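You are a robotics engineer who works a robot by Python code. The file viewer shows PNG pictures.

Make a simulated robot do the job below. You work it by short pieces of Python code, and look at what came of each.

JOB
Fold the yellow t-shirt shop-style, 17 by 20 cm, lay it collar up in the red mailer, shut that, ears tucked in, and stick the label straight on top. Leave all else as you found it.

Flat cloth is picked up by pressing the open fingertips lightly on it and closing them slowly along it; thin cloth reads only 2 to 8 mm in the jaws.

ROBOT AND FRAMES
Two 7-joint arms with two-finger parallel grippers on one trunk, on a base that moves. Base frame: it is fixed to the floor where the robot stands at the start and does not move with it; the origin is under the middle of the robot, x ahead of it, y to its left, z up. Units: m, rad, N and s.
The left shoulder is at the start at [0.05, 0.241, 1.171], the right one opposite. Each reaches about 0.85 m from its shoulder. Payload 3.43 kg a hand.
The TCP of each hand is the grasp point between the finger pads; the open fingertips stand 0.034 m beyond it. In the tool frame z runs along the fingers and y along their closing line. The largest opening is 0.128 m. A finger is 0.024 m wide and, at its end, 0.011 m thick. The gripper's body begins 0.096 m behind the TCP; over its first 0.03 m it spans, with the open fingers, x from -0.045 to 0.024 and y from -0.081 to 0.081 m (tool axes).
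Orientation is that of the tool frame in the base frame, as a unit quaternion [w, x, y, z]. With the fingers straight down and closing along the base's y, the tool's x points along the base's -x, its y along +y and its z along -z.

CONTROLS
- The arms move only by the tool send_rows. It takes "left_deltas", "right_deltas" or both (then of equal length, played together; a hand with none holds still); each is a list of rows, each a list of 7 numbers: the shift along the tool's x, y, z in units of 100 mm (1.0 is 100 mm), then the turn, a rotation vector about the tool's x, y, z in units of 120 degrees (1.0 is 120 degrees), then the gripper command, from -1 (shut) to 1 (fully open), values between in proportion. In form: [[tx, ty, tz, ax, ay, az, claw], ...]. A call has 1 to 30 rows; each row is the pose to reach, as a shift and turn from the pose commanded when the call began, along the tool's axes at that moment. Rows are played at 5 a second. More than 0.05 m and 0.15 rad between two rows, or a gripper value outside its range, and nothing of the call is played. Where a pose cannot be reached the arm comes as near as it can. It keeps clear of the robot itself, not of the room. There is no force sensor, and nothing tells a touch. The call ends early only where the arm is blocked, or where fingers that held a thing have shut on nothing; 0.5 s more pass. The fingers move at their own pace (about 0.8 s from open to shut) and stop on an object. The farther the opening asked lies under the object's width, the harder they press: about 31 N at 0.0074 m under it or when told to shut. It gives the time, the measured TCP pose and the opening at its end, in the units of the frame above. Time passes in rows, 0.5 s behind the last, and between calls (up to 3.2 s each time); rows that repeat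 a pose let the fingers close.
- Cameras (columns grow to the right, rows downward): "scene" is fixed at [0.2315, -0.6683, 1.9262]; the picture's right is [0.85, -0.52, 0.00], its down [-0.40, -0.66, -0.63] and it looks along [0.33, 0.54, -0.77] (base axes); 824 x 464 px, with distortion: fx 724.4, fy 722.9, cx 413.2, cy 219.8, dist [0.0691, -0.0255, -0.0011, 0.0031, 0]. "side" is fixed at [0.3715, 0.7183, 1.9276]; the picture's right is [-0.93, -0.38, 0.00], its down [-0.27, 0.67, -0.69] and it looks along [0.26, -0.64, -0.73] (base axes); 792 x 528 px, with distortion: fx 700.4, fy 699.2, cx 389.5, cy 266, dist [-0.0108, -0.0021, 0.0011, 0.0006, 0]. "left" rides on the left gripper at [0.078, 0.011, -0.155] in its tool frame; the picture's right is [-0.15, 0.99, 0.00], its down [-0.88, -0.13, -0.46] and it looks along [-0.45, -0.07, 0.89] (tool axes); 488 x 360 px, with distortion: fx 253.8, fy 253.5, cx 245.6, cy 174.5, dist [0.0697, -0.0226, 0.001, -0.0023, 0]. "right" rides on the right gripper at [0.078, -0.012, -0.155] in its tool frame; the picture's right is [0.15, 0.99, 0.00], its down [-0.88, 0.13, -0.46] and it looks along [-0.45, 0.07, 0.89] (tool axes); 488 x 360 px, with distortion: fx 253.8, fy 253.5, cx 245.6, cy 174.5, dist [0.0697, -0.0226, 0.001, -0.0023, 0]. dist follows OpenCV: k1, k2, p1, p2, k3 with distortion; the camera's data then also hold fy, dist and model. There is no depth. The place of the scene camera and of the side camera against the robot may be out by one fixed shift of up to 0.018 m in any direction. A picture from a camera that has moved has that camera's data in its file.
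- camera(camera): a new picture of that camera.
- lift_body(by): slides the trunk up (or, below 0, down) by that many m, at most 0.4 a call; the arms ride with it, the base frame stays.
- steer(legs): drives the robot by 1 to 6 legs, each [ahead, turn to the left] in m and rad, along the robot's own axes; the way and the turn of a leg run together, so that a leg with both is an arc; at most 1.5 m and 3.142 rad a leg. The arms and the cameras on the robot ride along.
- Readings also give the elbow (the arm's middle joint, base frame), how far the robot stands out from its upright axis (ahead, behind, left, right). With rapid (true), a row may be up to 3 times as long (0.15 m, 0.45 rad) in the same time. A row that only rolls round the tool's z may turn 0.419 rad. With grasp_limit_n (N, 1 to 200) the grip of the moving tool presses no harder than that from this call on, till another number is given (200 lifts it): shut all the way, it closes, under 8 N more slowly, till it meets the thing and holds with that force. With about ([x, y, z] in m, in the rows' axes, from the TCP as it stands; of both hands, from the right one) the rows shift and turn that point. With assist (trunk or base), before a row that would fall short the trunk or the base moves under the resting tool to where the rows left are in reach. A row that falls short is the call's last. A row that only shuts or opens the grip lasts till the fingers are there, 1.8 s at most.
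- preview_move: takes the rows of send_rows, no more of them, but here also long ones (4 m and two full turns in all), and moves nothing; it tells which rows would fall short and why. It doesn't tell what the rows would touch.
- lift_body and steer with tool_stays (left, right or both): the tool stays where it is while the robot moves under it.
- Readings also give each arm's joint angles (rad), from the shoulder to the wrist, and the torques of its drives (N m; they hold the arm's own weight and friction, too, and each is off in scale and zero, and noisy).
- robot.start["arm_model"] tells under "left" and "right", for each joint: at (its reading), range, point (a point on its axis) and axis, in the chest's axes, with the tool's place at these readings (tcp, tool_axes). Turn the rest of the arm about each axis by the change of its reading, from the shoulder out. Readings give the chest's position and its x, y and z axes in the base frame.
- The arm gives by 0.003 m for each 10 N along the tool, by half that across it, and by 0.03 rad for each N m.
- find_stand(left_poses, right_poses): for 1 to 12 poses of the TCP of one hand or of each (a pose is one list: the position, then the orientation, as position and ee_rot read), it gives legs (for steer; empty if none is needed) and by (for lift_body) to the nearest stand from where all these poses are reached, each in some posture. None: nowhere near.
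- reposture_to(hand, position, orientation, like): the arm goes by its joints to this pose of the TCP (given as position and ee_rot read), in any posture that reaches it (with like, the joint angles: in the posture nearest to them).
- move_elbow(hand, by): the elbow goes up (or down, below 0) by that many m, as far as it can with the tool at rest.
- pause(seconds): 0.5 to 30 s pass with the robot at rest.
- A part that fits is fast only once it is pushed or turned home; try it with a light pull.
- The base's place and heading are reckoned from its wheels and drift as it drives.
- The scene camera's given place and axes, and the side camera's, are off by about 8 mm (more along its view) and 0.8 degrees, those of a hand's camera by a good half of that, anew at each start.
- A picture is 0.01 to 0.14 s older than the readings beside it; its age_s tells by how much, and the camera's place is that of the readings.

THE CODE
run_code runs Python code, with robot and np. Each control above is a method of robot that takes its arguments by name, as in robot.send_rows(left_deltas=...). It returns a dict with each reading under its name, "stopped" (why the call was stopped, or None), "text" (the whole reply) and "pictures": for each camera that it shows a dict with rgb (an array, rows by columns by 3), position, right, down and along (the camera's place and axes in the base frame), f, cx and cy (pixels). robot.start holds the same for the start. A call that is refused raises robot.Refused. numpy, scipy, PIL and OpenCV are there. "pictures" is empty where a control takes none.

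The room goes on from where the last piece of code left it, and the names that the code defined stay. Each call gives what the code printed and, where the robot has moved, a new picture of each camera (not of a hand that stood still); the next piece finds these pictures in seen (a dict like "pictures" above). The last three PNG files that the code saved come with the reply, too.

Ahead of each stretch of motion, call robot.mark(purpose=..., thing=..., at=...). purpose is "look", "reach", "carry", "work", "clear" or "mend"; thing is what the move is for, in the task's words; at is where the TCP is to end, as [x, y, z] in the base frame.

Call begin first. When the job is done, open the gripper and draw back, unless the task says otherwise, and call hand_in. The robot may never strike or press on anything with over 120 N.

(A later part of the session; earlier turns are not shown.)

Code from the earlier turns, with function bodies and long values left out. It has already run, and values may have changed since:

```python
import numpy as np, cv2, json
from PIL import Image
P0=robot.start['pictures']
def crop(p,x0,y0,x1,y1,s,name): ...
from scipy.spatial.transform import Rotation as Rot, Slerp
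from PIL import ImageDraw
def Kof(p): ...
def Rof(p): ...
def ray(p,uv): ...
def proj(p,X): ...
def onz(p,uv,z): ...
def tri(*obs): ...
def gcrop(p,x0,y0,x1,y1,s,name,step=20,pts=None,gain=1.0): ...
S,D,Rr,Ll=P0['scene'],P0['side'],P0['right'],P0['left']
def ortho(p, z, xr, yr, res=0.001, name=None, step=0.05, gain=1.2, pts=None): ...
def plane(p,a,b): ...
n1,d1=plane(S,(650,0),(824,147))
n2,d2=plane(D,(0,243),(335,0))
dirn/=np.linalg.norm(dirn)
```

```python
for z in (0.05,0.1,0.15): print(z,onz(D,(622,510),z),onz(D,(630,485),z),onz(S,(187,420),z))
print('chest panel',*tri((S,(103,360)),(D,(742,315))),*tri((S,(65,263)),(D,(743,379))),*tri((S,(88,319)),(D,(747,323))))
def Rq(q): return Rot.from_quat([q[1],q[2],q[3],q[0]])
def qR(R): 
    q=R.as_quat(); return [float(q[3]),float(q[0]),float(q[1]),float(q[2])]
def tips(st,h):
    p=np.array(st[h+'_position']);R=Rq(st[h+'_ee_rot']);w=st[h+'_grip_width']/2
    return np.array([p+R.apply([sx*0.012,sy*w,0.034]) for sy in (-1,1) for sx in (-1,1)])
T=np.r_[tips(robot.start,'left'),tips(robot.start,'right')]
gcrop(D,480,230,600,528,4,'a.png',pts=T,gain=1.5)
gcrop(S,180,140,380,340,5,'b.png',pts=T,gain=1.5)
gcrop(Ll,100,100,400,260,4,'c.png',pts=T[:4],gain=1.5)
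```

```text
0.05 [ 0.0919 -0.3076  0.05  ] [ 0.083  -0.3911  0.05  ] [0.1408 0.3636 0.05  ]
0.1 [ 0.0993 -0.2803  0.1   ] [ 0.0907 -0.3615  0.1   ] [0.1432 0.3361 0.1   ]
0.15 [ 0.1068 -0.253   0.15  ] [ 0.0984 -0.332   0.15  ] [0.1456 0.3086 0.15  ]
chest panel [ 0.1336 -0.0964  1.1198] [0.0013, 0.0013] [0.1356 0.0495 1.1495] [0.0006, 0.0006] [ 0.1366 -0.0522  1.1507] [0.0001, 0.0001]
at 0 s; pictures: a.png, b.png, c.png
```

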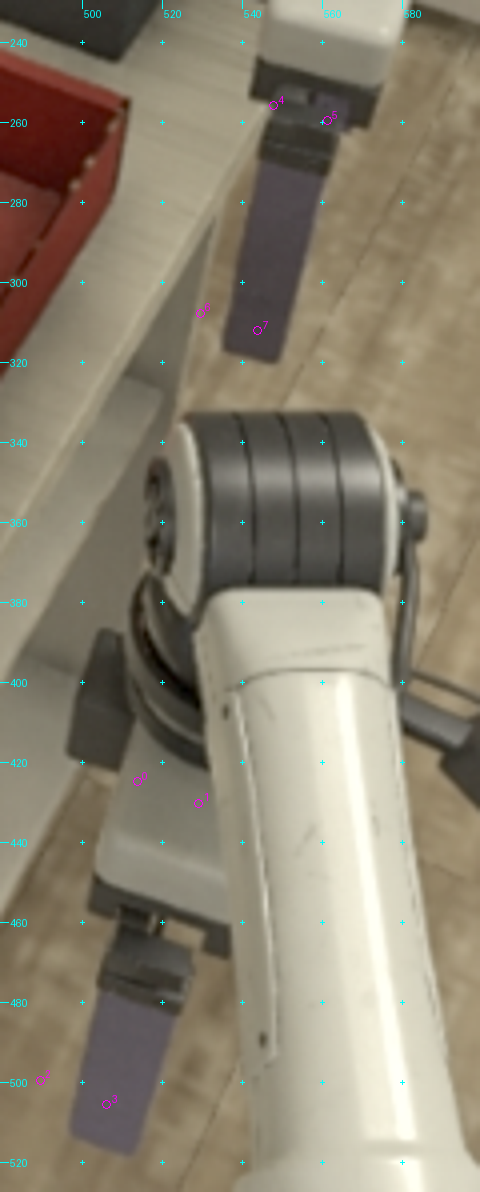

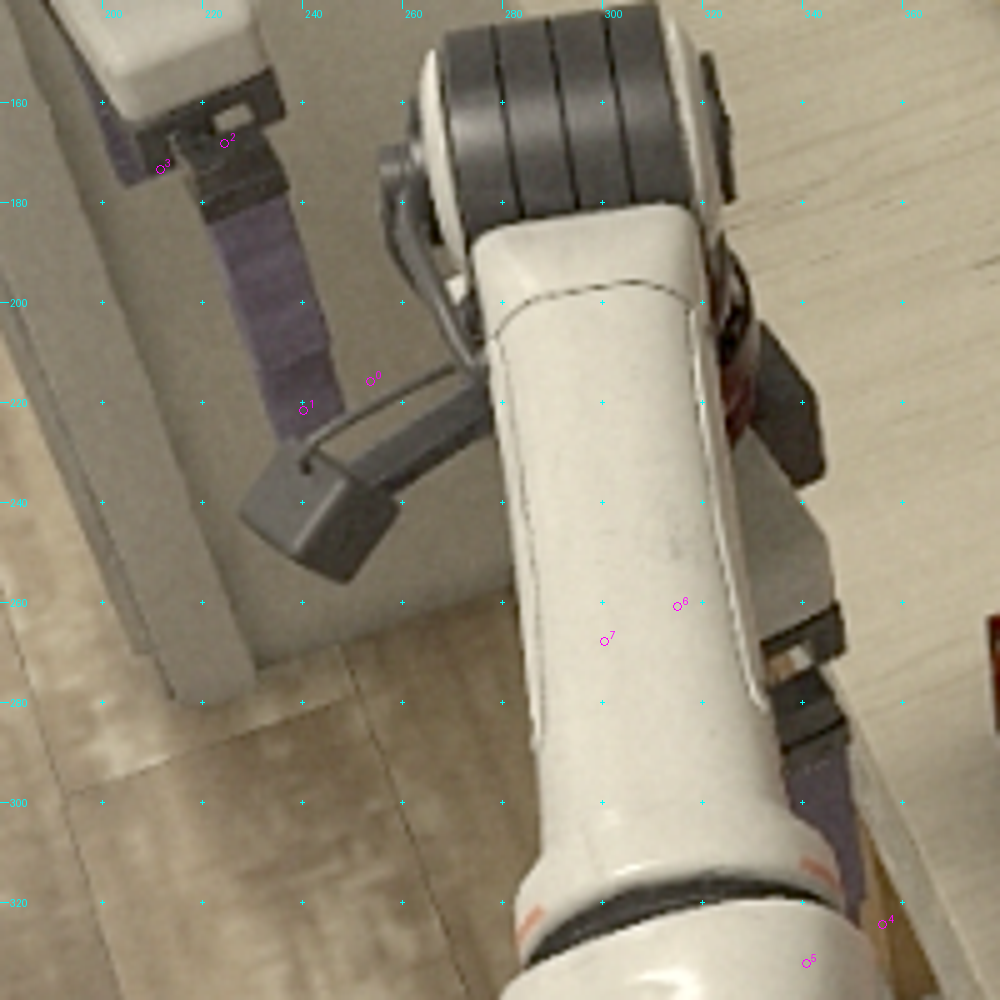

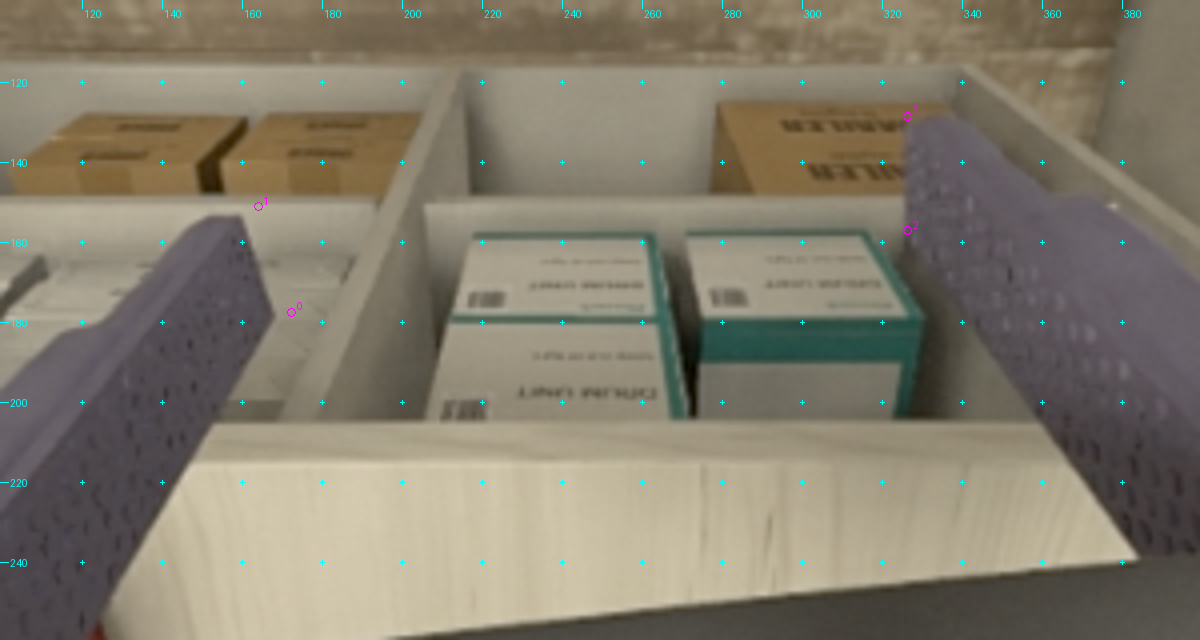

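```python
TH=np.radians(-7.5)
RT=Rot.from_euler('z',TH)
def W(u,v,z=None):
    if z is None: return RT.apply(np.array(u,float))
    return RT.apply([u,v,z])
def Tb(X): return RT.inv().apply(X)
def simlegs(legs,s=(0,0,0),n=30):
    x,y,h=s; out=[]
    for a,t in legs:
        for i in range(n):
            x+=a/n*np.cos(h+t/n/2); y+=a/n*np.sin(h+t/n/2); h+=t/n; out.append((x,y,h))
    return np.array(out)
legs=[[0.05,np.radians(72)],[0.145,0],[0.08,np.radians(-79.5)]]
o=simlegs(legs); print(o[-1],Tb([o[-1,0],o[-1,1],0]))
el=np.c_[o[:,0]+0.267*np.cos(o[:,2])-0.462*np.sin(o[:,2]),o[:,1]+0.267*np.sin(o[:,2])+0.462*np.cos(o[:,2])]
print('min d to frame',np.min(np.hypot(el[:,0]-0.385,el[:,1]-0.78)), 'max y',el[el[:,1].argmax()])
print([onz(S,uv,0) for uv in ((60,100),(40,150),(10,10),(60,5))])
print(robot.preview_move(left_deltas=[[-1,0,0,0,0,0,1]])['text'])
```

```text
[ 0.145   0.2047 -0.1309] [0.1171 0.2219 0.    ]
min d to frame 0.09489131156723862 max y [0.14   0.7318]
[array([0.1845, 1.9188, 0.    ]), array([0.0505, 1.6782, 0.    ]), array([0.1558, 2.6224, 0.    ]), array([0.3514, 2.553 , 0.    ])]
every row is in reach
at 0 s; pictures: scene, side
```

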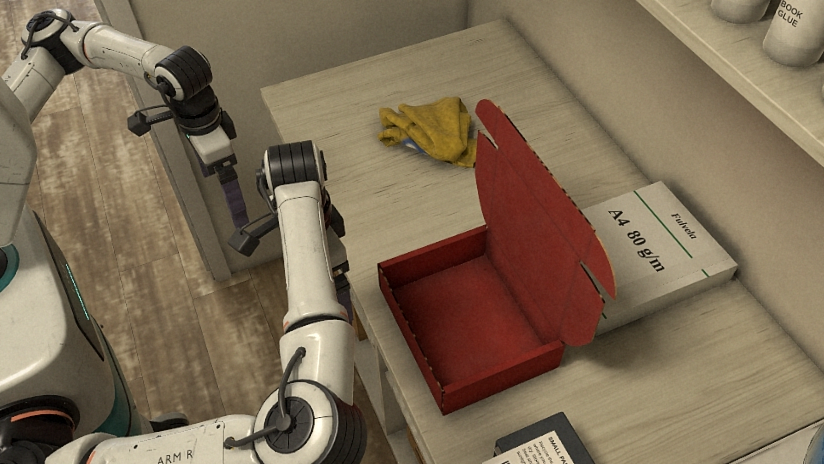

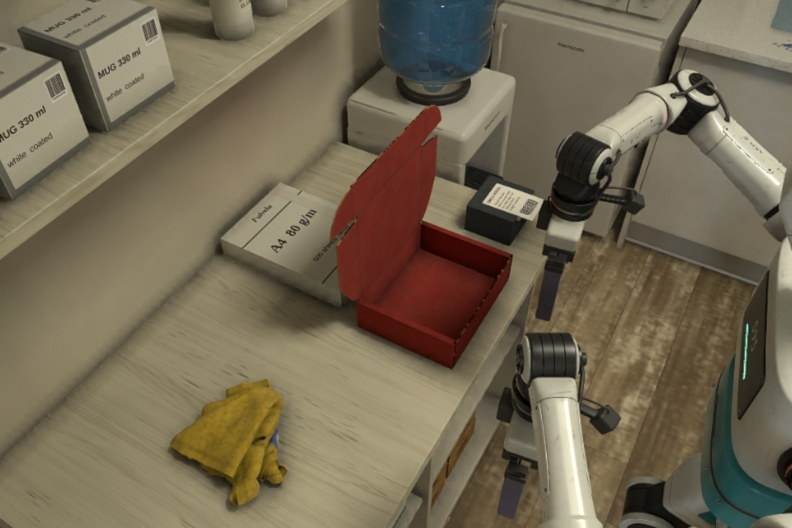

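```python
robot.mark(purpose='reach',thing='yellow t-shirt',at=[0.58,0.36,1.025])
legs=[[0.05,np.radians(74)],[0.16,0],[0.08,np.radians(-81.5)]]
st=robot.steer(legs=[[float(a),float(b)] for a,b in legs]); print(st['text'])
```

```text
time: 8.2
left_position: [0.5433, 0.3936, 1.025]
left_ee_rot: [0.001, 0.044, 0.999, 0.0]
left_grip_width: 0.128
left_joint angles: [1.672, 0.853, -1.386, 2.021, -1.396, 1.775, -1.95]
left_joint torques: [11.75, 0.14, 4.3, -0.08, -0.2, -0.02, -0.06]
left_elbow: [0.44, 0.669, 1.197]
right_position: [0.5476, 0.0827, 1.0866]
right_ee_rot: [0.0, 0.044, 0.999, 0.001]
right_grip_width: 0.128
right_joint angles: [1.972, 0.545, -1.593, 1.738, -1.199, 1.691, -1.929]
right_joint torques: [16.02, 0.32, 7.18, -3.17, 0.03, 0.34, -0.11]
right_elbow: [0.403, -0.178, 1.278]
trunk travel left (down, up): [-0.342, 0.059]
robot x, y, heading: [0.1325, 0.2284, -0.087]
stands out: [0.47, 0.28, 0.52, 0.44]
chest position: [0.1335, 0.2319, 1.1709]
chest axes: [[0.9962, -0.0872, 0.0001], [0.0872, 0.9962, -0.0002], [-0.0001, 0.0002, 1.0]]
at 8 s; pictures: scene, right, left, side
```

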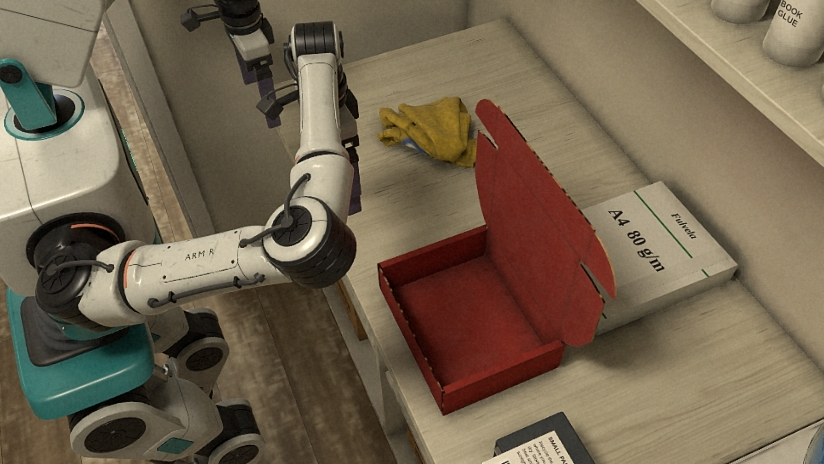

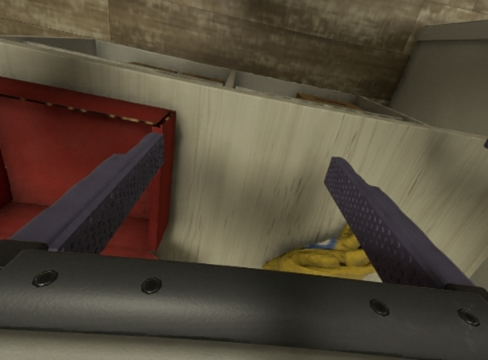

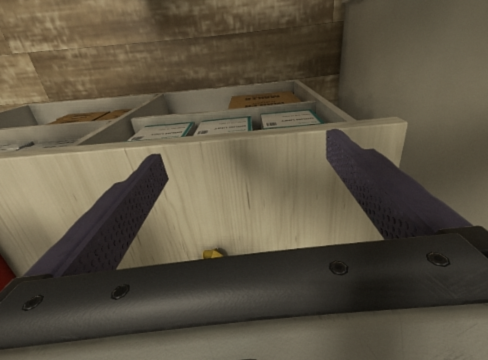

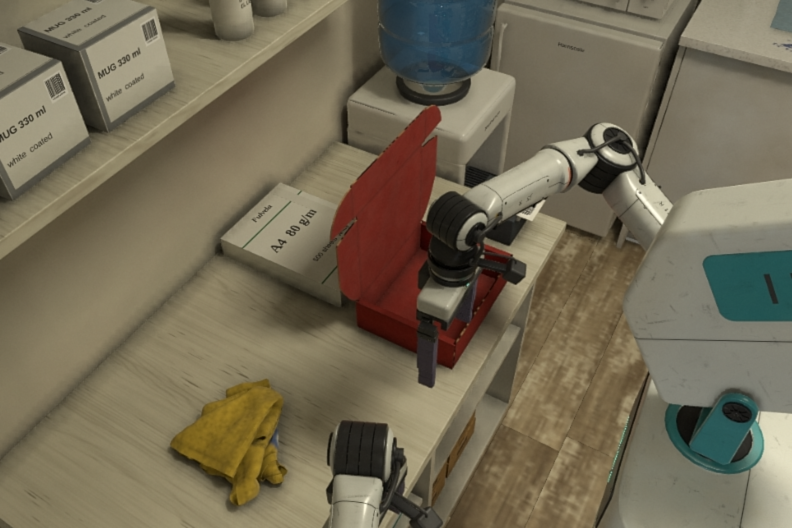

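```python
P1=dict(seen); st1=st
for z in (0.05,0.1): print(z,onz(P1['scene'],(265,440),z),onz(P1['scene'],(229,348),z))
print('cabinet foot',onz(P1['scene'],(362,340),0.0))
ims=[ortho(P1[c],0.86,(0.45,1.0),(-0.25,0.65),0.0015,None,0.1) for c in ('scene','side','left','right')]
w,h=ims[0].size; M=Image.new('RGB',(2*w,2*h))
for i,im in enumerate(ims): M.paste(im,((i%2)*w,(i//2)*h))
M.save('a.png')
gcrop(P1['left'],0,60,488,300,3,'b.png',gain=1.3)
gcrop(P1['right'],0,20,488,300,3,'c.png',gain=1.3)
```

```text
0.05 [0.2975 0.2011 0.05  ] [0.3206 0.5108 0.05  ]
0.1 [0.2957 0.1779 0.1   ] [0.3182 0.4794 0.1   ]
cabinet foot [0.6753 0.3585 0.    ]
at 8 s; pictures: a.png, b.png, c.png
```

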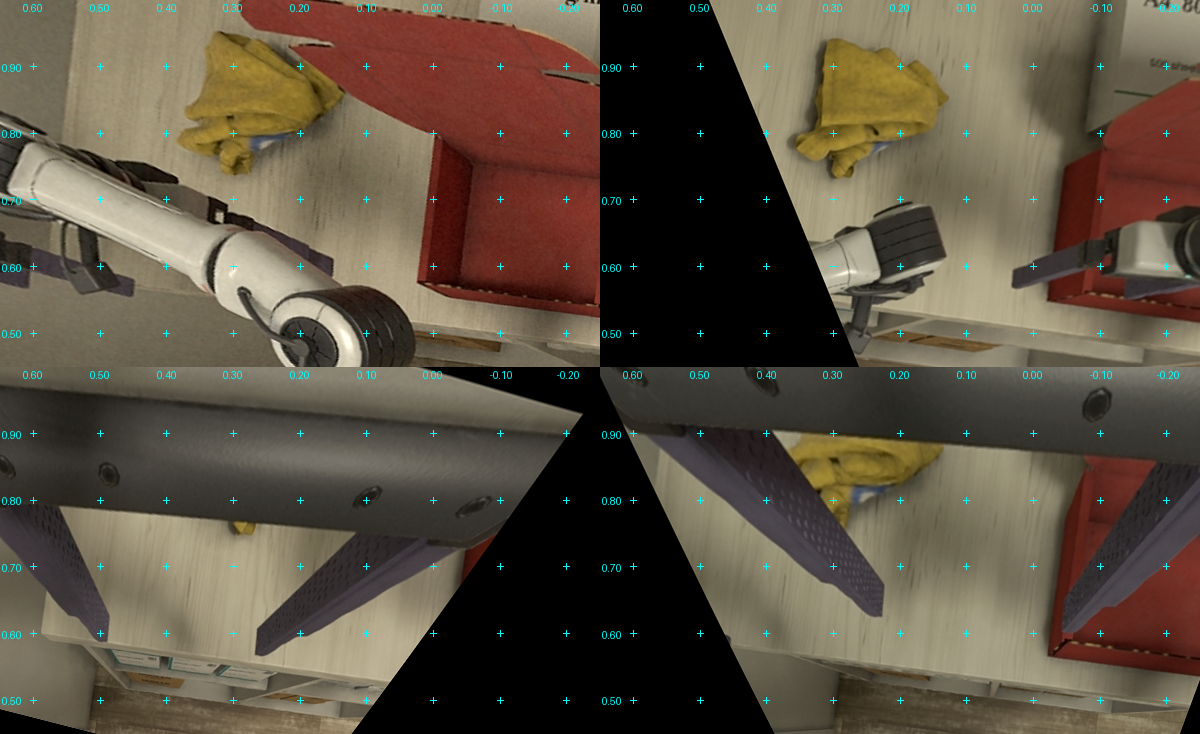

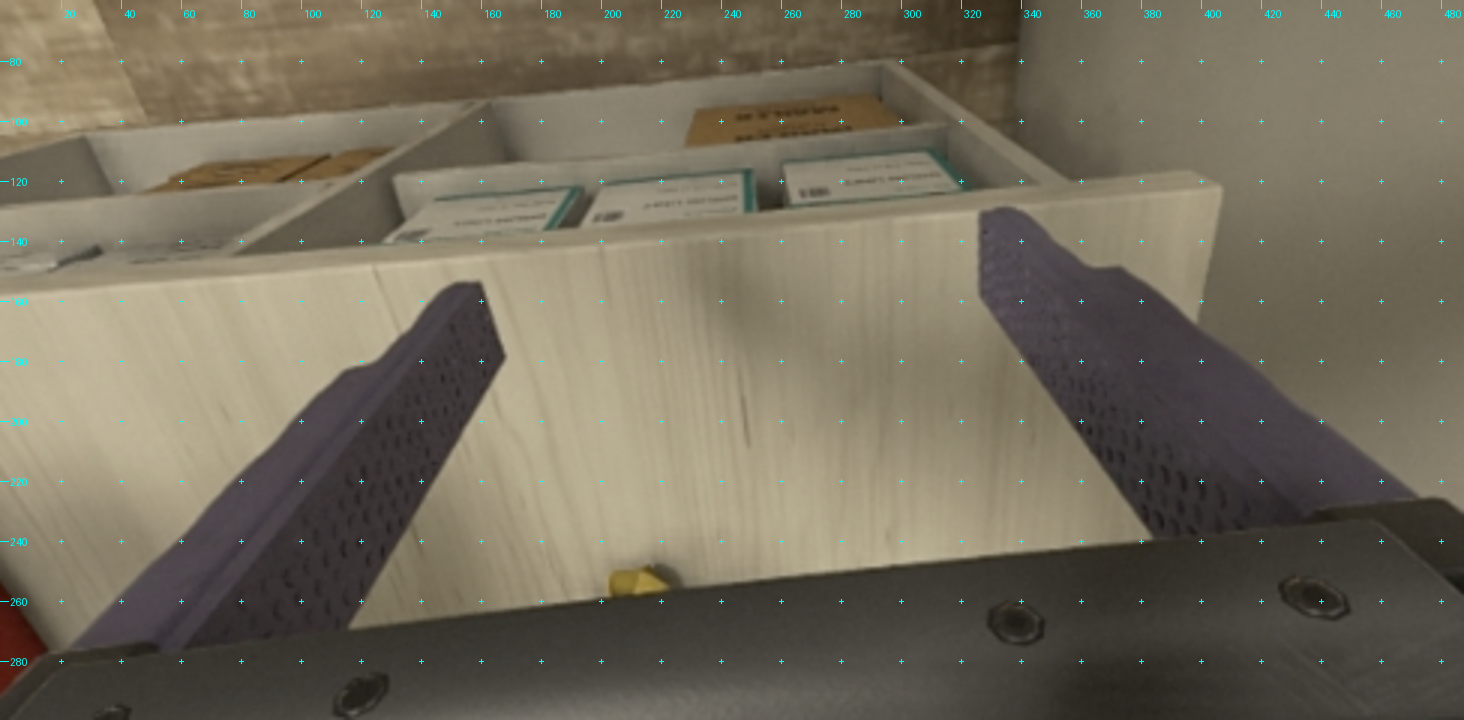

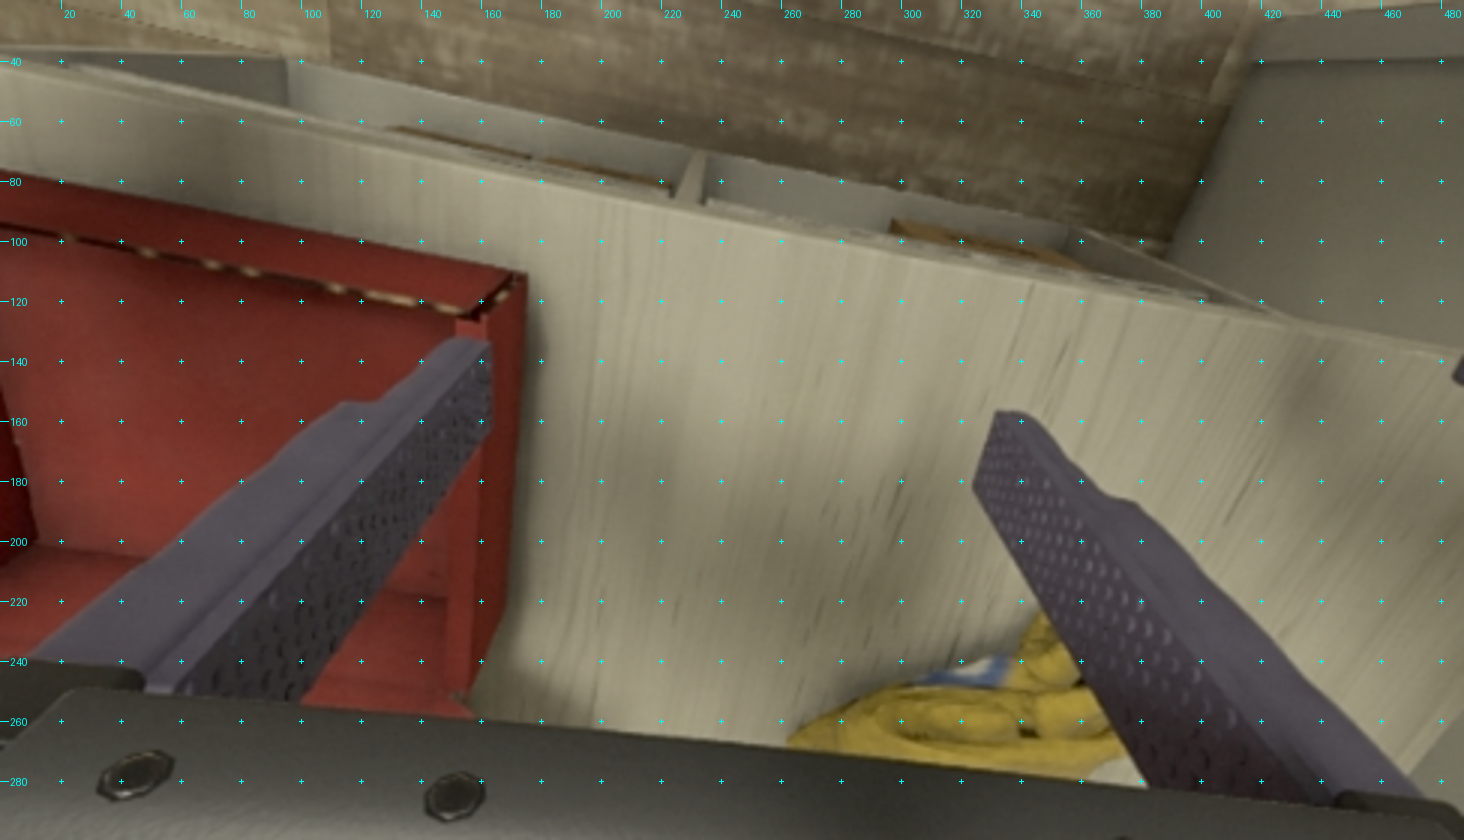

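```python
R0=Rq([0,0,1,0])
def ori(yaw=0,tilt=0,roll=0,lean=0):
    """yaw: heading in table frame (deg); tilt: fingers swing toward heading; lean: fingers swing to the left of heading; roll: about the finger axis (ccw from above)"""
    return Rot.from_euler('z',TH+np.radians(yaw))*Rot.from_euler('y',-np.radians(tilt))*Rot.from_euler('x',np.radians(lean))*Rot.from_euler('z',np.radians(roll))*R0
def G(w): return float(np.clip(2*w/0.128-1,-1,1))
CMD={}
def sync(st,hs=('left','right')):
    for h in hs:
        g=CMD[h][2] if h in CMD else 0.128
        CMD[h]=(np.array(st[h+'_position']),Rq(st[h+'_ee_rot']),g)
sync(st)
AM=robot.start['arm_model']
def fk(h,q):
    m=AM[h]; R=np.eye(3); t=np.zeros(3); P=[];A=[]
    for i in range(7):
        p=R@np.array(m['point'][i])+t; a=np.array(m['axis'][i]); a=R@(a/np.linalg.norm(a))
        P.append(p);A.append(a)
        Ri=Rot.from_rotvec(a*(q[i]-m['at'][i])).as_matrix()
        R=Ri@R; t=Ri@(t-p)+p
    return R@np.array(m['tcp'])+t, R@np.array(m['tool_axes']).T, np.array(P), np.array(A)
def chest(s):
    return np.array(s['chest position']), np.array(s['chest axes']).T
def ik(h,p,R,q0,ch,it=60):
    c,C=ch; pl=C.T@(p-c); Rl=C.T@R.as_matrix(); q=np.array(q0,float); rg=np.array(AM[h]['range'])
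    for _ in range(it):
        x,M,P,A=fk(h,q); e=np.r_[pl-x,0.3*Rot.from_matrix(Rl@M.T).as_rotvec()]
        if np.linalg.norm(e)<2e-4: break
        J=np.r_[np.cross(A,x-P).T,0.3*A.T]
        w=np.ones(7)
        for k in range(2):
            Jw=J*w; dq=w*(Jw.T@np.linalg.solve(Jw@Jw.T+1e-4*np.eye(6),e))
            w[((q<=rg[:,0]+.021)&(dq<0))|((q>=rg[:,1]-.021)&(dq>0))]=0
        dq*=min(1,0.3/max(1e-9,np.abs(dq).max()))
        q=np.clip(q+dq,rg[:,0]+.02,rg[:,1]-.02)
    return q,np.linalg.norm(e)
def spheres(h,q,ch,w=0.128):
    c,C=ch; x,M,P,A=fk(h,q); S_=[]
    for t in np.linspace(0,1,6): S_.append((*(P[1]+t*(P[3]-P[1])),0.06))
    for t in np.linspace(0.2,1,6): S_.append((*(P[3]+t*(P[5]-P[3])),0.048))
    for o,r in (((0,0,-.18),.055),((-.01,.05,-.125),.04),((-.01,-.05,-.125),.04),((-.01,0,-.125),.04),((.085,0,-.165),.03)):
        S_.append((*(x+M@np.array(o)),r))
    S_=np.array(S_); S_[:,:3]=S_[:,:3]@C.T+c; return S_
OBS={'lid':((0.745,-0.29,0.93),(0.775,0.125,1.225)),'wall':((0.28,0.825,0),(1.3,1,3)),'shelf':((0.89,-1,1.29),(1.2,1,1.7)),'back':((1.11,-1,0),(1.3,1,3)),'table':((0.51,-0.45,0),(1.12,0.65,0.87)),'box':((0.55,-0.21,0.86),(0.76,0.055,0.945))}
def clear(S_):
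    X=Tb(S_[:,:3]); out={}
    for k,(lo,hi) in OBS.items():
        d=np.linalg.norm(np.maximum(0,np.maximum(np.array(lo)-X,X-np.array(hi))),axis=1)-S_[:,3]; out[k]=d.min()
    return out
def build(keys,step=0.04,astep=0.14):
    """keys: list of dicts {'left':(p,R,w),'right':(...),'n':rows,'step':..}; None entries keep the former value"""
    hs=[h for h in ('left','right') if any(h in k for k in keys)]
    cur={h:CMD[h] for h in hs}; out={h:[] for h in hs}
    for k in keys:
        nx={}
        for h in hs:
            t=k.get(h,(None,None,None)); nx[h]=tuple(cur[h][i] if t[i] is None else (np.array(t[i],float) if i==0 else t[i]) for i in range(3))
        n=k.get('n',1)
        for h in hs:
            n=max(n,int(np.ceil(np.linalg.norm(nx[h][0]-cur[h][0])/k.get('step',step)-1e-6)),int(np.ceil((nx[h][1]*cur[h][1].inv()).magnitude()/k.get('astep',astep)-1e-6)))
        for h in hs:
            rv=(nx[h][1]*cur[h][1].inv()).as_rotvec()
            for i in range(1,n+1):
                t=i/n; out[h].append((cur[h][0]+t*(nx[h][0]-cur[h][0]),Rot.from_rotvec(rv*t)*cur[h][1],cur[h][2]+t*(nx[h][2]-cur[h][2])))
        cur=nx
    return out
def torows(h,poses):
    p0,Ra,_=CMD[h]
    return [[*map(float,Ra.inv().apply(p-p0)/0.1),*map(float,(Ra.inv()*R).as_rotvec()/np.radians(120)),G(w)] for p,R,w in poses]
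def check(tr,s=None,ch=None,verbose=True):
    s=s or st; ch=ch or chest(s); SS={}
    for h in ('left','right'):
        q=np.array(s[h+'_joint angles'])
        if h not in tr: SS[h]=[spheres(h,q,ch)]; continue
        worst={};emax=0;SS[h]=[]
        for i,(p,R,w) in enumerate(tr[h]):
            q,e=ik(h,p,R,q,ch); emax=max(emax,e); S_=spheres(h,q,ch); SS[h].append(S_)
            for k,v in clear(S_).items():
                if v<worst.get(k,(9,))[0]: worst[k]=(round(float(v),3),i)
        if verbose: print(h,'n',len(tr[h]),'ikerr %.4f'%emax,{k:v for k,v in worst.items() if v[0]<0.06},'q',q.round(2),'elbowT',Tb(S_[5,:3]).round(3))
    n=max(len(SS['left']),len(SS['right'])); dm=(9,0)
    for i in range(n):
        a=SS['left'][min(i,len(SS['left'])-1)];b=SS['right'][min(i,len(SS['right'])-1)]
        d=(np.linalg.norm(a[:,None,:3]-b[None,:,:3],axis=2)-a[:,None,3]-b[None,:,3]).min()
        if d<dm[0]: dm=(round(float(d),3),i)
    if verbose: print('arm-arm',dm)
def prev(tr):
    n=len(next(iter(tr.values()))); idx=np.unique(np.linspace(0,n-1,min(n,30)).round().astype(int))
    print('preview:',robot.preview_move(**{h+'_deltas':torows(h,[v[i] for i in idx]) for h,v in tr.items()})['text'][:700])
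def show(s=None):
    s=s or st
    for h in ('left','right'):
        p=np.array(s[h+'_position']);R=Rq(s[h+'_ee_rot'])
        print(h,'T',Tb(p).round(4),'err',Tb(p-CMD[h][0]).round(4),'rot %.3f'%(R*CMD[h][1].inv()).magnitude(),'w',s[h+'_grip_width'],'elbowT',Tb(s[h+'_elbow']).round(3),'q',np.round(s[h+'_joint angles'],2))
    print('t',s['time'],'chestT',Tb(s['chest position']).round(3),'stopped',s['stopped'])
def play(tr,quiet=False,**kw):
    global st
    n=len(next(iter(tr.values()))); m=int(np.ceil(n/30)); b=np.linspace(0,n,m+1).round().astype(int)
    for a,e in zip(b[:-1],b[1:]):
        r=robot.send_rows(**{h+'_deltas':torows(h,v[a:e]) for h,v in tr.items()},**kw)
        st=r
        for h,v in tr.items(): CMD[h]=v[e-1]
        if r['stopped']:
            print('STOPPED',r['text'][:600]); show(); sync(r,tr.keys()); return False
    if not quiet: show()
    return True
def go(keys,step=0.04,astep=0.14,**kw): return play(build(keys,step,astep),**kw)
for h in ('left','right'):
    c,C=chest(st); x,M,P,A=fk(h,st[h+'_joint angles']); print(C@x+c,st[h+'_position'],C@P[3]+c,st[h+'_elbow'])
# hands before the last approach of 0.16 m
off=W(0.16,0,0)
tr=build([{'left':(np.array([0.80,0.27,1.03])-off,ori(8),None),'right':(np.array([0.655,0.11,1.07])-off,ori(0),None)}])
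check(tr); prev(tr)
```

```text
[0.5433 0.3935 1.025 ] [0.5433, 0.3936, 1.025] [0.4399 0.6686 1.1966] [0.44, 0.669, 1.197]
[0.5475 0.0828 1.0865] [0.5476, 0.0827, 1.0866] [ 0.4026 -0.1779  1.2782] [0.403, -0.178, 1.278]
left n 4 ikerr 0.0000 {} q [ 1.69  0.42 -1.44  1.46 -1.48  1.76 -1.99] elbowT [0.425 0.611 1.208]
right n 4 ikerr 0.0000 {} q [ 1.98  0.47 -1.59  1.9  -1.17  1.61 -1.66] elbowT [ 0.429 -0.102  1.285]
arm-arm (0.049, 3)
preview: every row is in reach
at 8 s; pictures: scene, side
```

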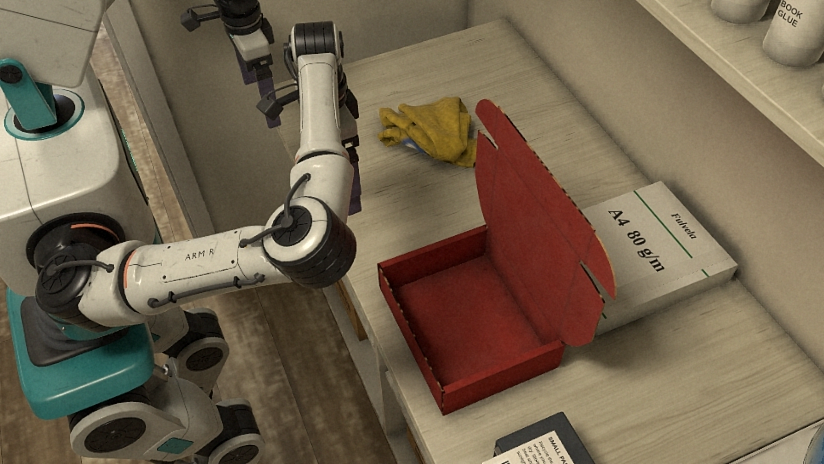

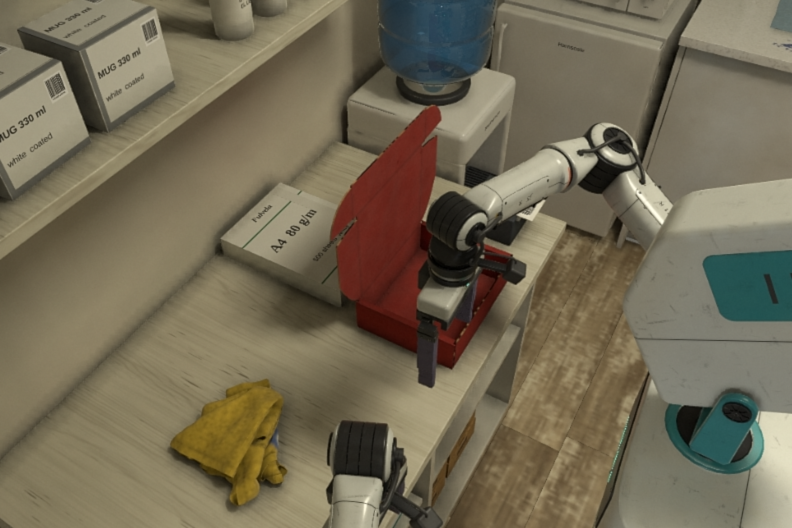

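```python
robot.mark(purpose='reach',thing='yellow t-shirt',at=[0.80,0.27,1.03])
play(tr)
P2={c:robot.camera(camera=c)['pictures'][c] for c in ('left','right','scene','side')}; st2=st
st=robot.steer(legs=[[0.16,-0.04]]); sync(st); show(); print(st['robot x, y, heading'])
```

```text
left T [0.5978 0.3725 1.0294] err [-0.0001  0.0004 -0.0006] rot 0.007 w 0.128 elbowT [0.426 0.611 1.205] q [ 1.68  0.42 -1.43  1.46 -1.48  1.77 -1.99]
right T [0.4748 0.1949 1.0704] err [-0.0002  0.0004  0.0004] rot 0.007 w 0.128 elbowT [ 0.431 -0.102  1.284] q [ 1.98  0.47 -1.58  1.9  -1.18  1.62 -1.66]
t 9.5 chestT [0.102 0.247 1.171] stopped None
left T [0.7577 0.3571 1.03  ] err [0. 0. 0.] rot 0.000 w 0.128 elbowT [0.594 0.603 1.206] q [ 1.68  0.42 -1.43  1.46 -1.49  1.76 -1.99]
right T [0.628  0.1838 1.0698] err [0. 0. 0.] rot 0.000 w 0.128 elbowT [ 0.572 -0.11   1.283] q [ 1.98  0.47 -1.58  1.9  -1.18  1.62 -1.66]
t 11.3 chestT [0.258 0.251 1.171] stopped None
[0.2896, 0.2152, -0.125]
at 11 s; pictures: scene, right, left, side
```

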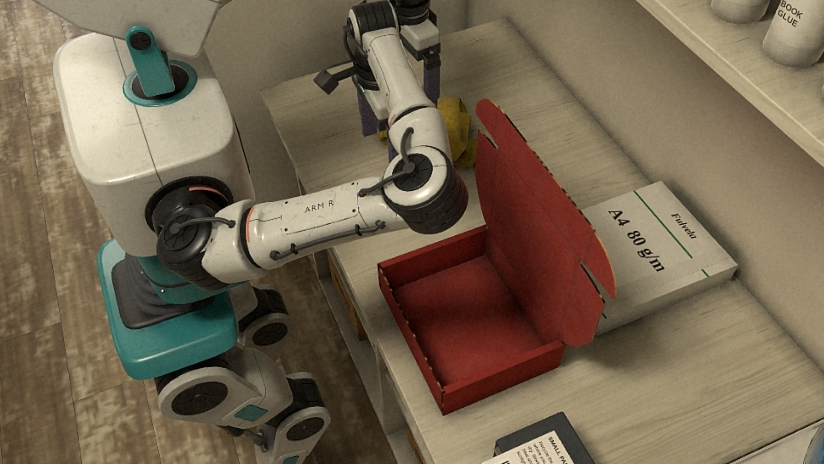

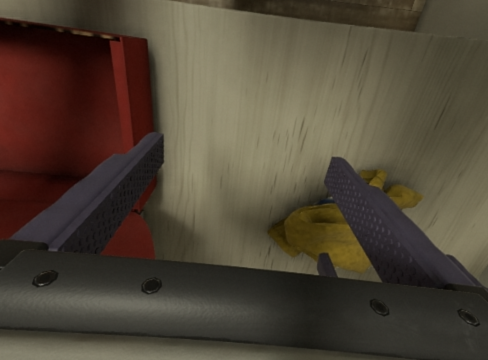

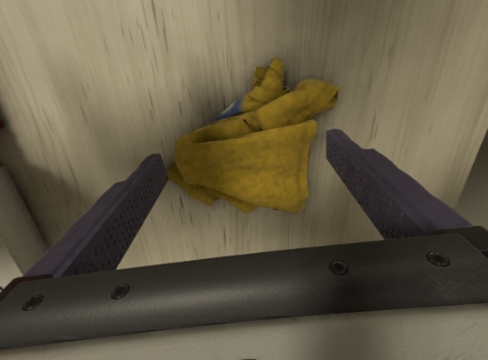

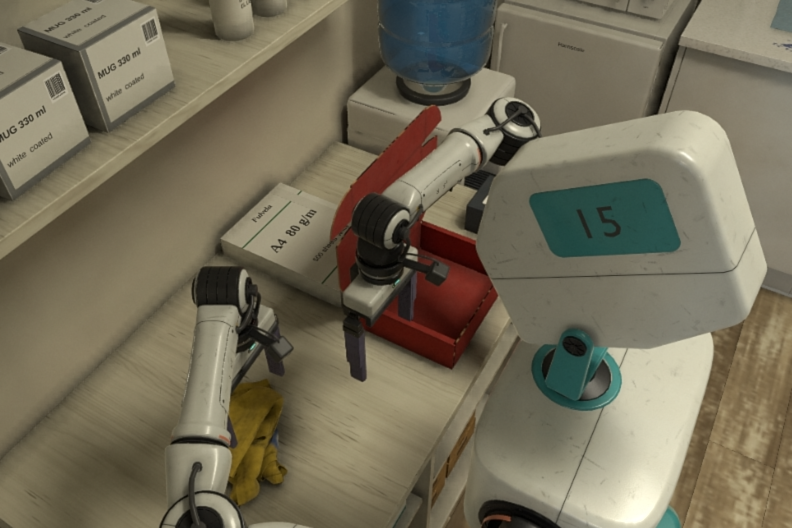

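```python
def snap(cs=('left','right','scene','side'),n=4):
    out={}
    for c in cs:
        ps=[robot.camera(camera=c)['pictures'][c] for _ in range(n)]
        p=dict(ps[-1]); p['rgb']=np.mean([x['rgb'] for x in ps],0).round().astype(np.uint8); out[c]=p
    return out
P3=snap(); st3=st; print(robot.camera(camera='left')['text'][:300])
gcrop(P3['left'],150,45,360,225,6,'a.png',gain=1.5)
gcrop(P3['right'],255,155,435,285,6,'b.png',gain=1.5)
def orthoT(p,z,ur,vr,res=0.001,name=None,step=0.05,gain=1.3,pts=None,raw=False):
    us=np.arange(ur[1],ur[0],-res); vs=np.arange(vr[1],vr[0],-res)
    U,V=np.meshgrid(us,vs,indexing='ij'); X=RT.apply(np.c_[U.ravel(),V.ravel(),np.full(U.size,z)])
    uv=proj(p,X); Yc=(X-p['position'])@Rof(p).T
    uv[(Yc[:,2]<0.01)|(np.hypot(Yc[:,0],Yc[:,1])>1.4*np.abs(Yc[:,2]))]=-100
    uv=uv.reshape(*U.shape,2).astype(np.float32)
    a=cv2.remap(p['rgb'],uv[...,0],uv[...,1],cv2.INTER_CUBIC)
    if raw: return a
    a=(255*(a/255.)**(1/gain)).astype(np.uint8)
    im=Image.fromarray(a); d=ImageDraw.Draw(im)
    if step:
        gx=np.arange(np.ceil(ur[0]/step),ur[1]/step)*step; gy=np.arange(np.ceil(vr[0]/step),vr[1]/step)*step
        for x in gx:
            r=(ur[1]-x)/res; d.text((2,r-5),'%.2f'%x,fill=(0,255,255))
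            for y in gy:
                c=(vr[1]-y)/res; d.line([c-3,r,c+3,r],fill=(0,255,255)); d.line([c,r-3,c,r+3],fill=(0,255,255))
        for y in gy: d.text(((vr[1]-y)/res-10,2),'%.2f'%y,fill=(0,255,255))
    if pts is not None:
        for i,q in enumerate(pts):
            r=(ur[1]-q[0])/res;c=(vr[1]-q[1])/res
            d.ellipse([c-4,r-4,c+4,r+4],outline=(255,0,255)); d.text((c+5,r-12),str(i),fill=(255,0,255))
    if name: im.save(name)
    return im
def mosaic(ims,name,cols=2):
    w=max(i.size[0] for i in ims);h=max(i.size[1] for i in ims); M=Image.new('RGB',(cols*w,((len(ims)+cols-1)//cols)*h))
    for i,im in enumerate(ims): M.paste(im,((i%cols)*w,(i//cols)*h))
    M.save(name)
mosaic([orthoT(p,0.87,(0.5,0.85),(0.0,0.5),0.0008) for p in (P3['left'],P3['right'],P2['left'],P0['scene'])],'c.png')
```

```text
taken
at 11 s; pictures: a.png, b.png, c.png
```

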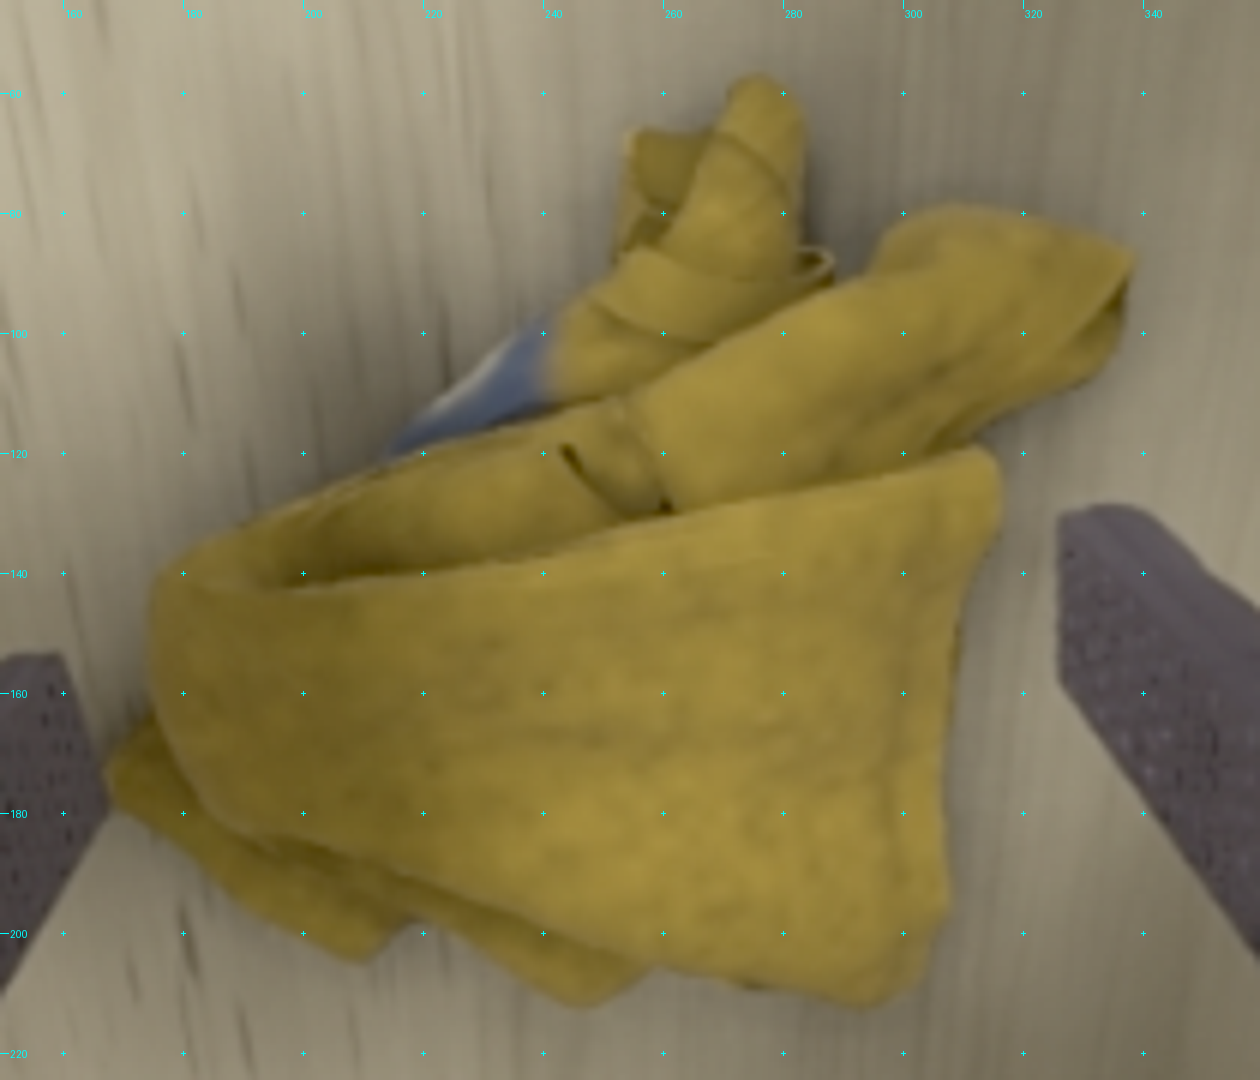

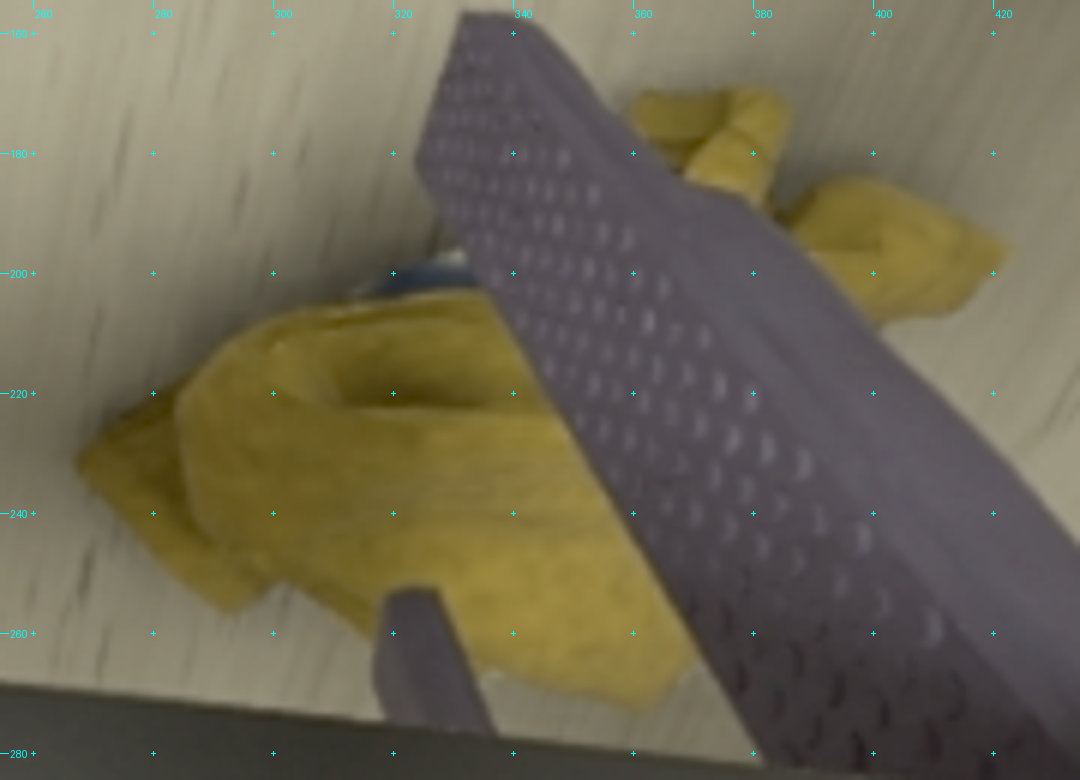

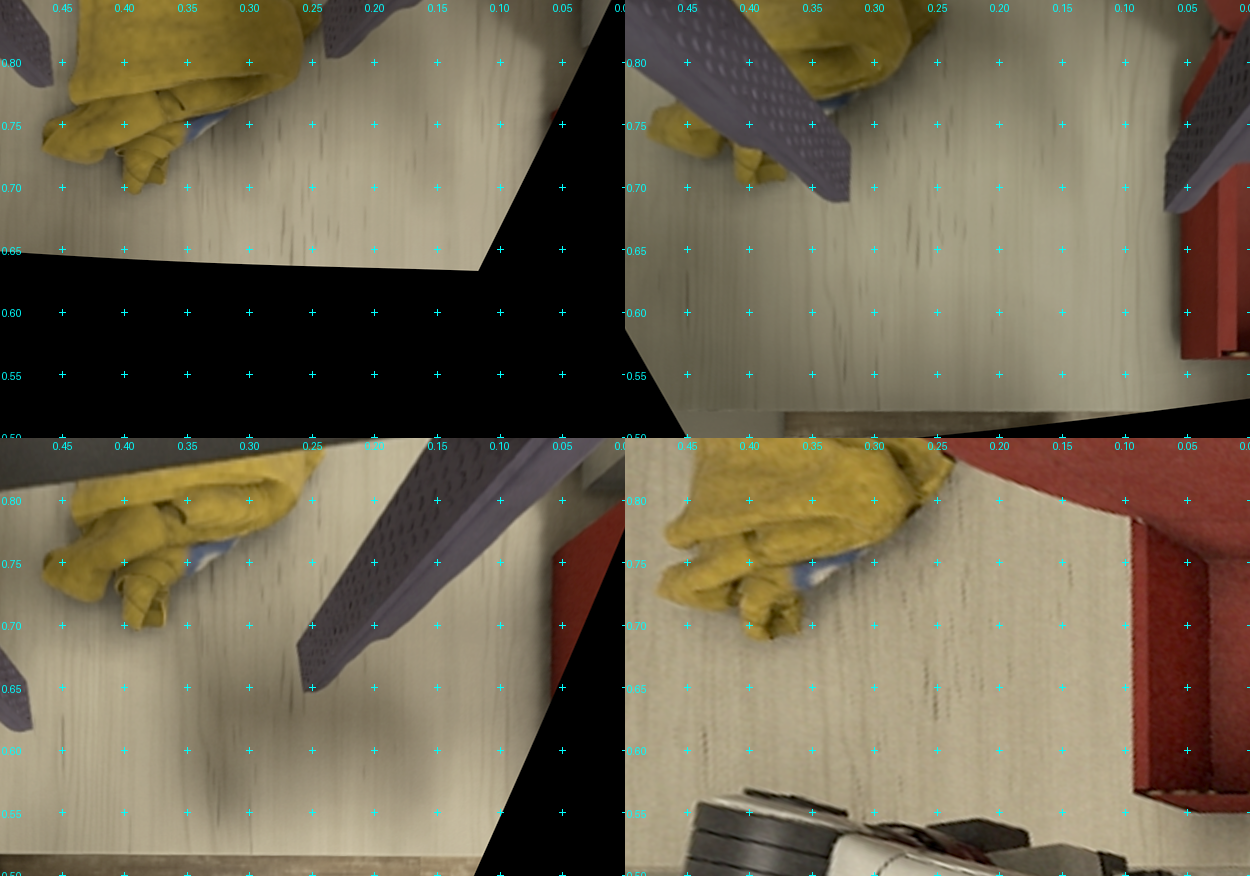

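```python
from scipy.optimize import least_squares
def hp(a):
    g=np.log(cv2.cvtColor(a,cv2.COLOR_RGB2GRAY).astype(np.float32)+5)
    return cv2.GaussianBlur(g,(0,0),1.0)-cv2.GaussianBlur(g,(0,0),5)
def tabmask(a):
    h=cv2.cvtColor(a,cv2.COLOR_RGB2HSV); m=(h[...,0]>15)&(h[...,0]<35)&(h[...,1]>25)&(h[...,1]<100)&(h[...,2]>70)
    return cv2.erode(m.astype(np.uint8),np.ones((15,15)))>0
def match(pa,pb,z=0.87,ur=(0.525,1.1),vr=(0.06,0.62),res=0.001,hw=28,sr=22,thr=0.6):
    A=orthoT(pa,z,ur,vr,res,raw=True);B=orthoT(pb,z,ur,vr,res,raw=True); ha,hb=hp(A),hp(B); ma,mb=tabmask(A),tabmask(B); out=[]
    for r in range(hw+sr,A.shape[0]-hw-sr,25):
        for c in range(hw+sr,A.shape[1]-hw-sr,25):
            if not ma[r-hw:r+hw+1,c-hw:c+hw+1].all(): continue
            t=ha[r-hw:r+hw+1,c-hw:c+hw+1]; n=cv2.matchTemplate(hb[r-hw-sr:r+hw+sr+1,c-hw-sr:c+hw+sr+1],t,cv2.TM_CCOEFF_NORMED)
            i,j=np.unravel_index(n.argmax(),n.shape)
            if n[i,j]<thr or min(i,j)<6 or max(i,j)>2*sr-6: continue
            r2,c2=r+i-sr,c+j-sr
            if not mb[r2-hw:r2+hw+1,c2-hw:c2+hw+1].all(): continue
            if n[i,j]-max(n[i-6,j],n[i+6,j])<0.03: continue
            r2+=0.5*(n[i-1,j]-n[i+1,j])/(n[i-1,j]-2*n[i,j]+n[i+1,j]); c2+=0.5*(n[i,j-1]-n[i,j+1])/(n[i,j-1]-2*n[i,j]+n[i,j+1])
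            out.append((proj(pa,W(ur[1]-r*res,vr[1]-c*res,z)),proj(pb,W(ur[1]-r2*res,vr[1]-c2*res,z))))
    return np.array(out).reshape(-1,2,2)
V={'l1':('left',P1['left']),'l2':('left',P2['left']),'l3':('left',P3['left']),'r1':('right',P1['right']),'r2':('right',P2['right']),'r3':('right',P3['right']),'S':('scene',P0['scene']),'D':('side',P0['side'])}
MT=[]
ks=list(V)
for i,a in enumerate(ks):
    for b in ks[i+1:]:
        m=match(V[a][1],V[b][1])
        if len(m):
            d=Tb(onz(V[b][1],m[:,1],.87)-onz(V[a][1],m[:,0],.87)); print(a,b,len(m),np.median(d,0)[:2].round(4),d.std(0)[:2].round(4)); MT.append((a,b,m))
TT=np.r_[tips(st3,'left'),tips(st3,'right')]
def sub(p,X,r=22,s=8,gain=1.6):
    uv=proj(p,np.array(X).reshape(-1,3)).mean(0).round().astype(int); x0=max(0,uv[0]-r);y0=max(0,uv[1]-r)
    gcrop(p,x0,y0,x0+2*r,y0+2*r,s,'t.png',10,X,gain); return Image.open('t.png').copy()
T1=np.r_[tips(st1,'left'),tips(st1,'right')]
mosaic([sub(P3['left'],TT[0:2]),sub(P3['left'],TT[2:4]),sub(P3['right'],TT[4:6]),sub(P3['right'],TT[6:8]),sub(P3['right'],TT[0:2]),sub(P3['side'],TT[0:2]),sub(P3['side'],TT[6:8]),sub(P1['side'],T1[6:8]),sub(P1['scene'],T1[4:6]),sub(P1['scene'],T1[0:2]),sub(P3['scene'],TT[6:8]),sub(P3['side'],TT[4:6])],'a.png',4)
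```

```text
l1 l2 3 [ 0.003 -0.002] [0.0012 0.0001]
l1 r1 6 [ 0.0053 -0.0008] [0.006  0.0003]
l1 r3 3 [ 0.0042 -0.0021] [0.0027 0.0003]
l1 S 9 [-0.0048 -0.0149] [0.0023 0.0008]
l1 D 2 [-0.0089  0.0016] [0.0004 0.0003]
l2 l3 1 [ 0.0069 -0.0003] [0. 0.]
l2 r1 10 [ 0.0039 -0.0026] [0.0045 0.0012]
l2 r2 11 [ 0.004  -0.0017] [0.0016 0.0013]
l2 r3 16 [ 0.0067 -0.0024] [0.002  0.0014]
l2 S 9 [-0.0073 -0.0147] [0.0052 0.001 ]
l2 D 16 [-0.0118  0.002 ] [0.0014 0.0013]
l3 r1 23 [ 0.0015 -0.0015] [0.001  0.0008]
l3 r2 18 [ 0.0006 -0.0008] [0.003  0.0008]
l3 r3 25 [ 0.0033 -0.0019] [0.0009 0.0013]
l3 S 15 [-0.0098 -0.0142] [0.0013 0.0022]
l3 D 13 [-0.0159  0.0023] [0.0012 0.0011]
r1 r2 28 [-0.0007  0.0009] [0.003  0.0001]
r1 r3 34 [ 0.0018 -0.0003] [0.0007 0.0001]
r1 S 23 [-0.0101 -0.0139] [0.0011 0.0006]
r1 D 3 [-0.016  0.003] [0.0015 0.0001]
r2 r3 25 [ 0.0025 -0.0012] [0.0011 0.0001]
r2 S 24 [-0.009 -0.015] [0.001  0.0007]
r2 D 17 [-0.016   0.0021] [0.0007 0.0002]
r3 S 28 [-0.0129 -0.0139] [0.0024 0.0007]
r3 D 1 [-0.0064  0.0036] [0. 0.]
S D 31 [-0.0124  0.012 ] [0.0046 0.0025]
at 11 s; pictures: t.png, a.png
```

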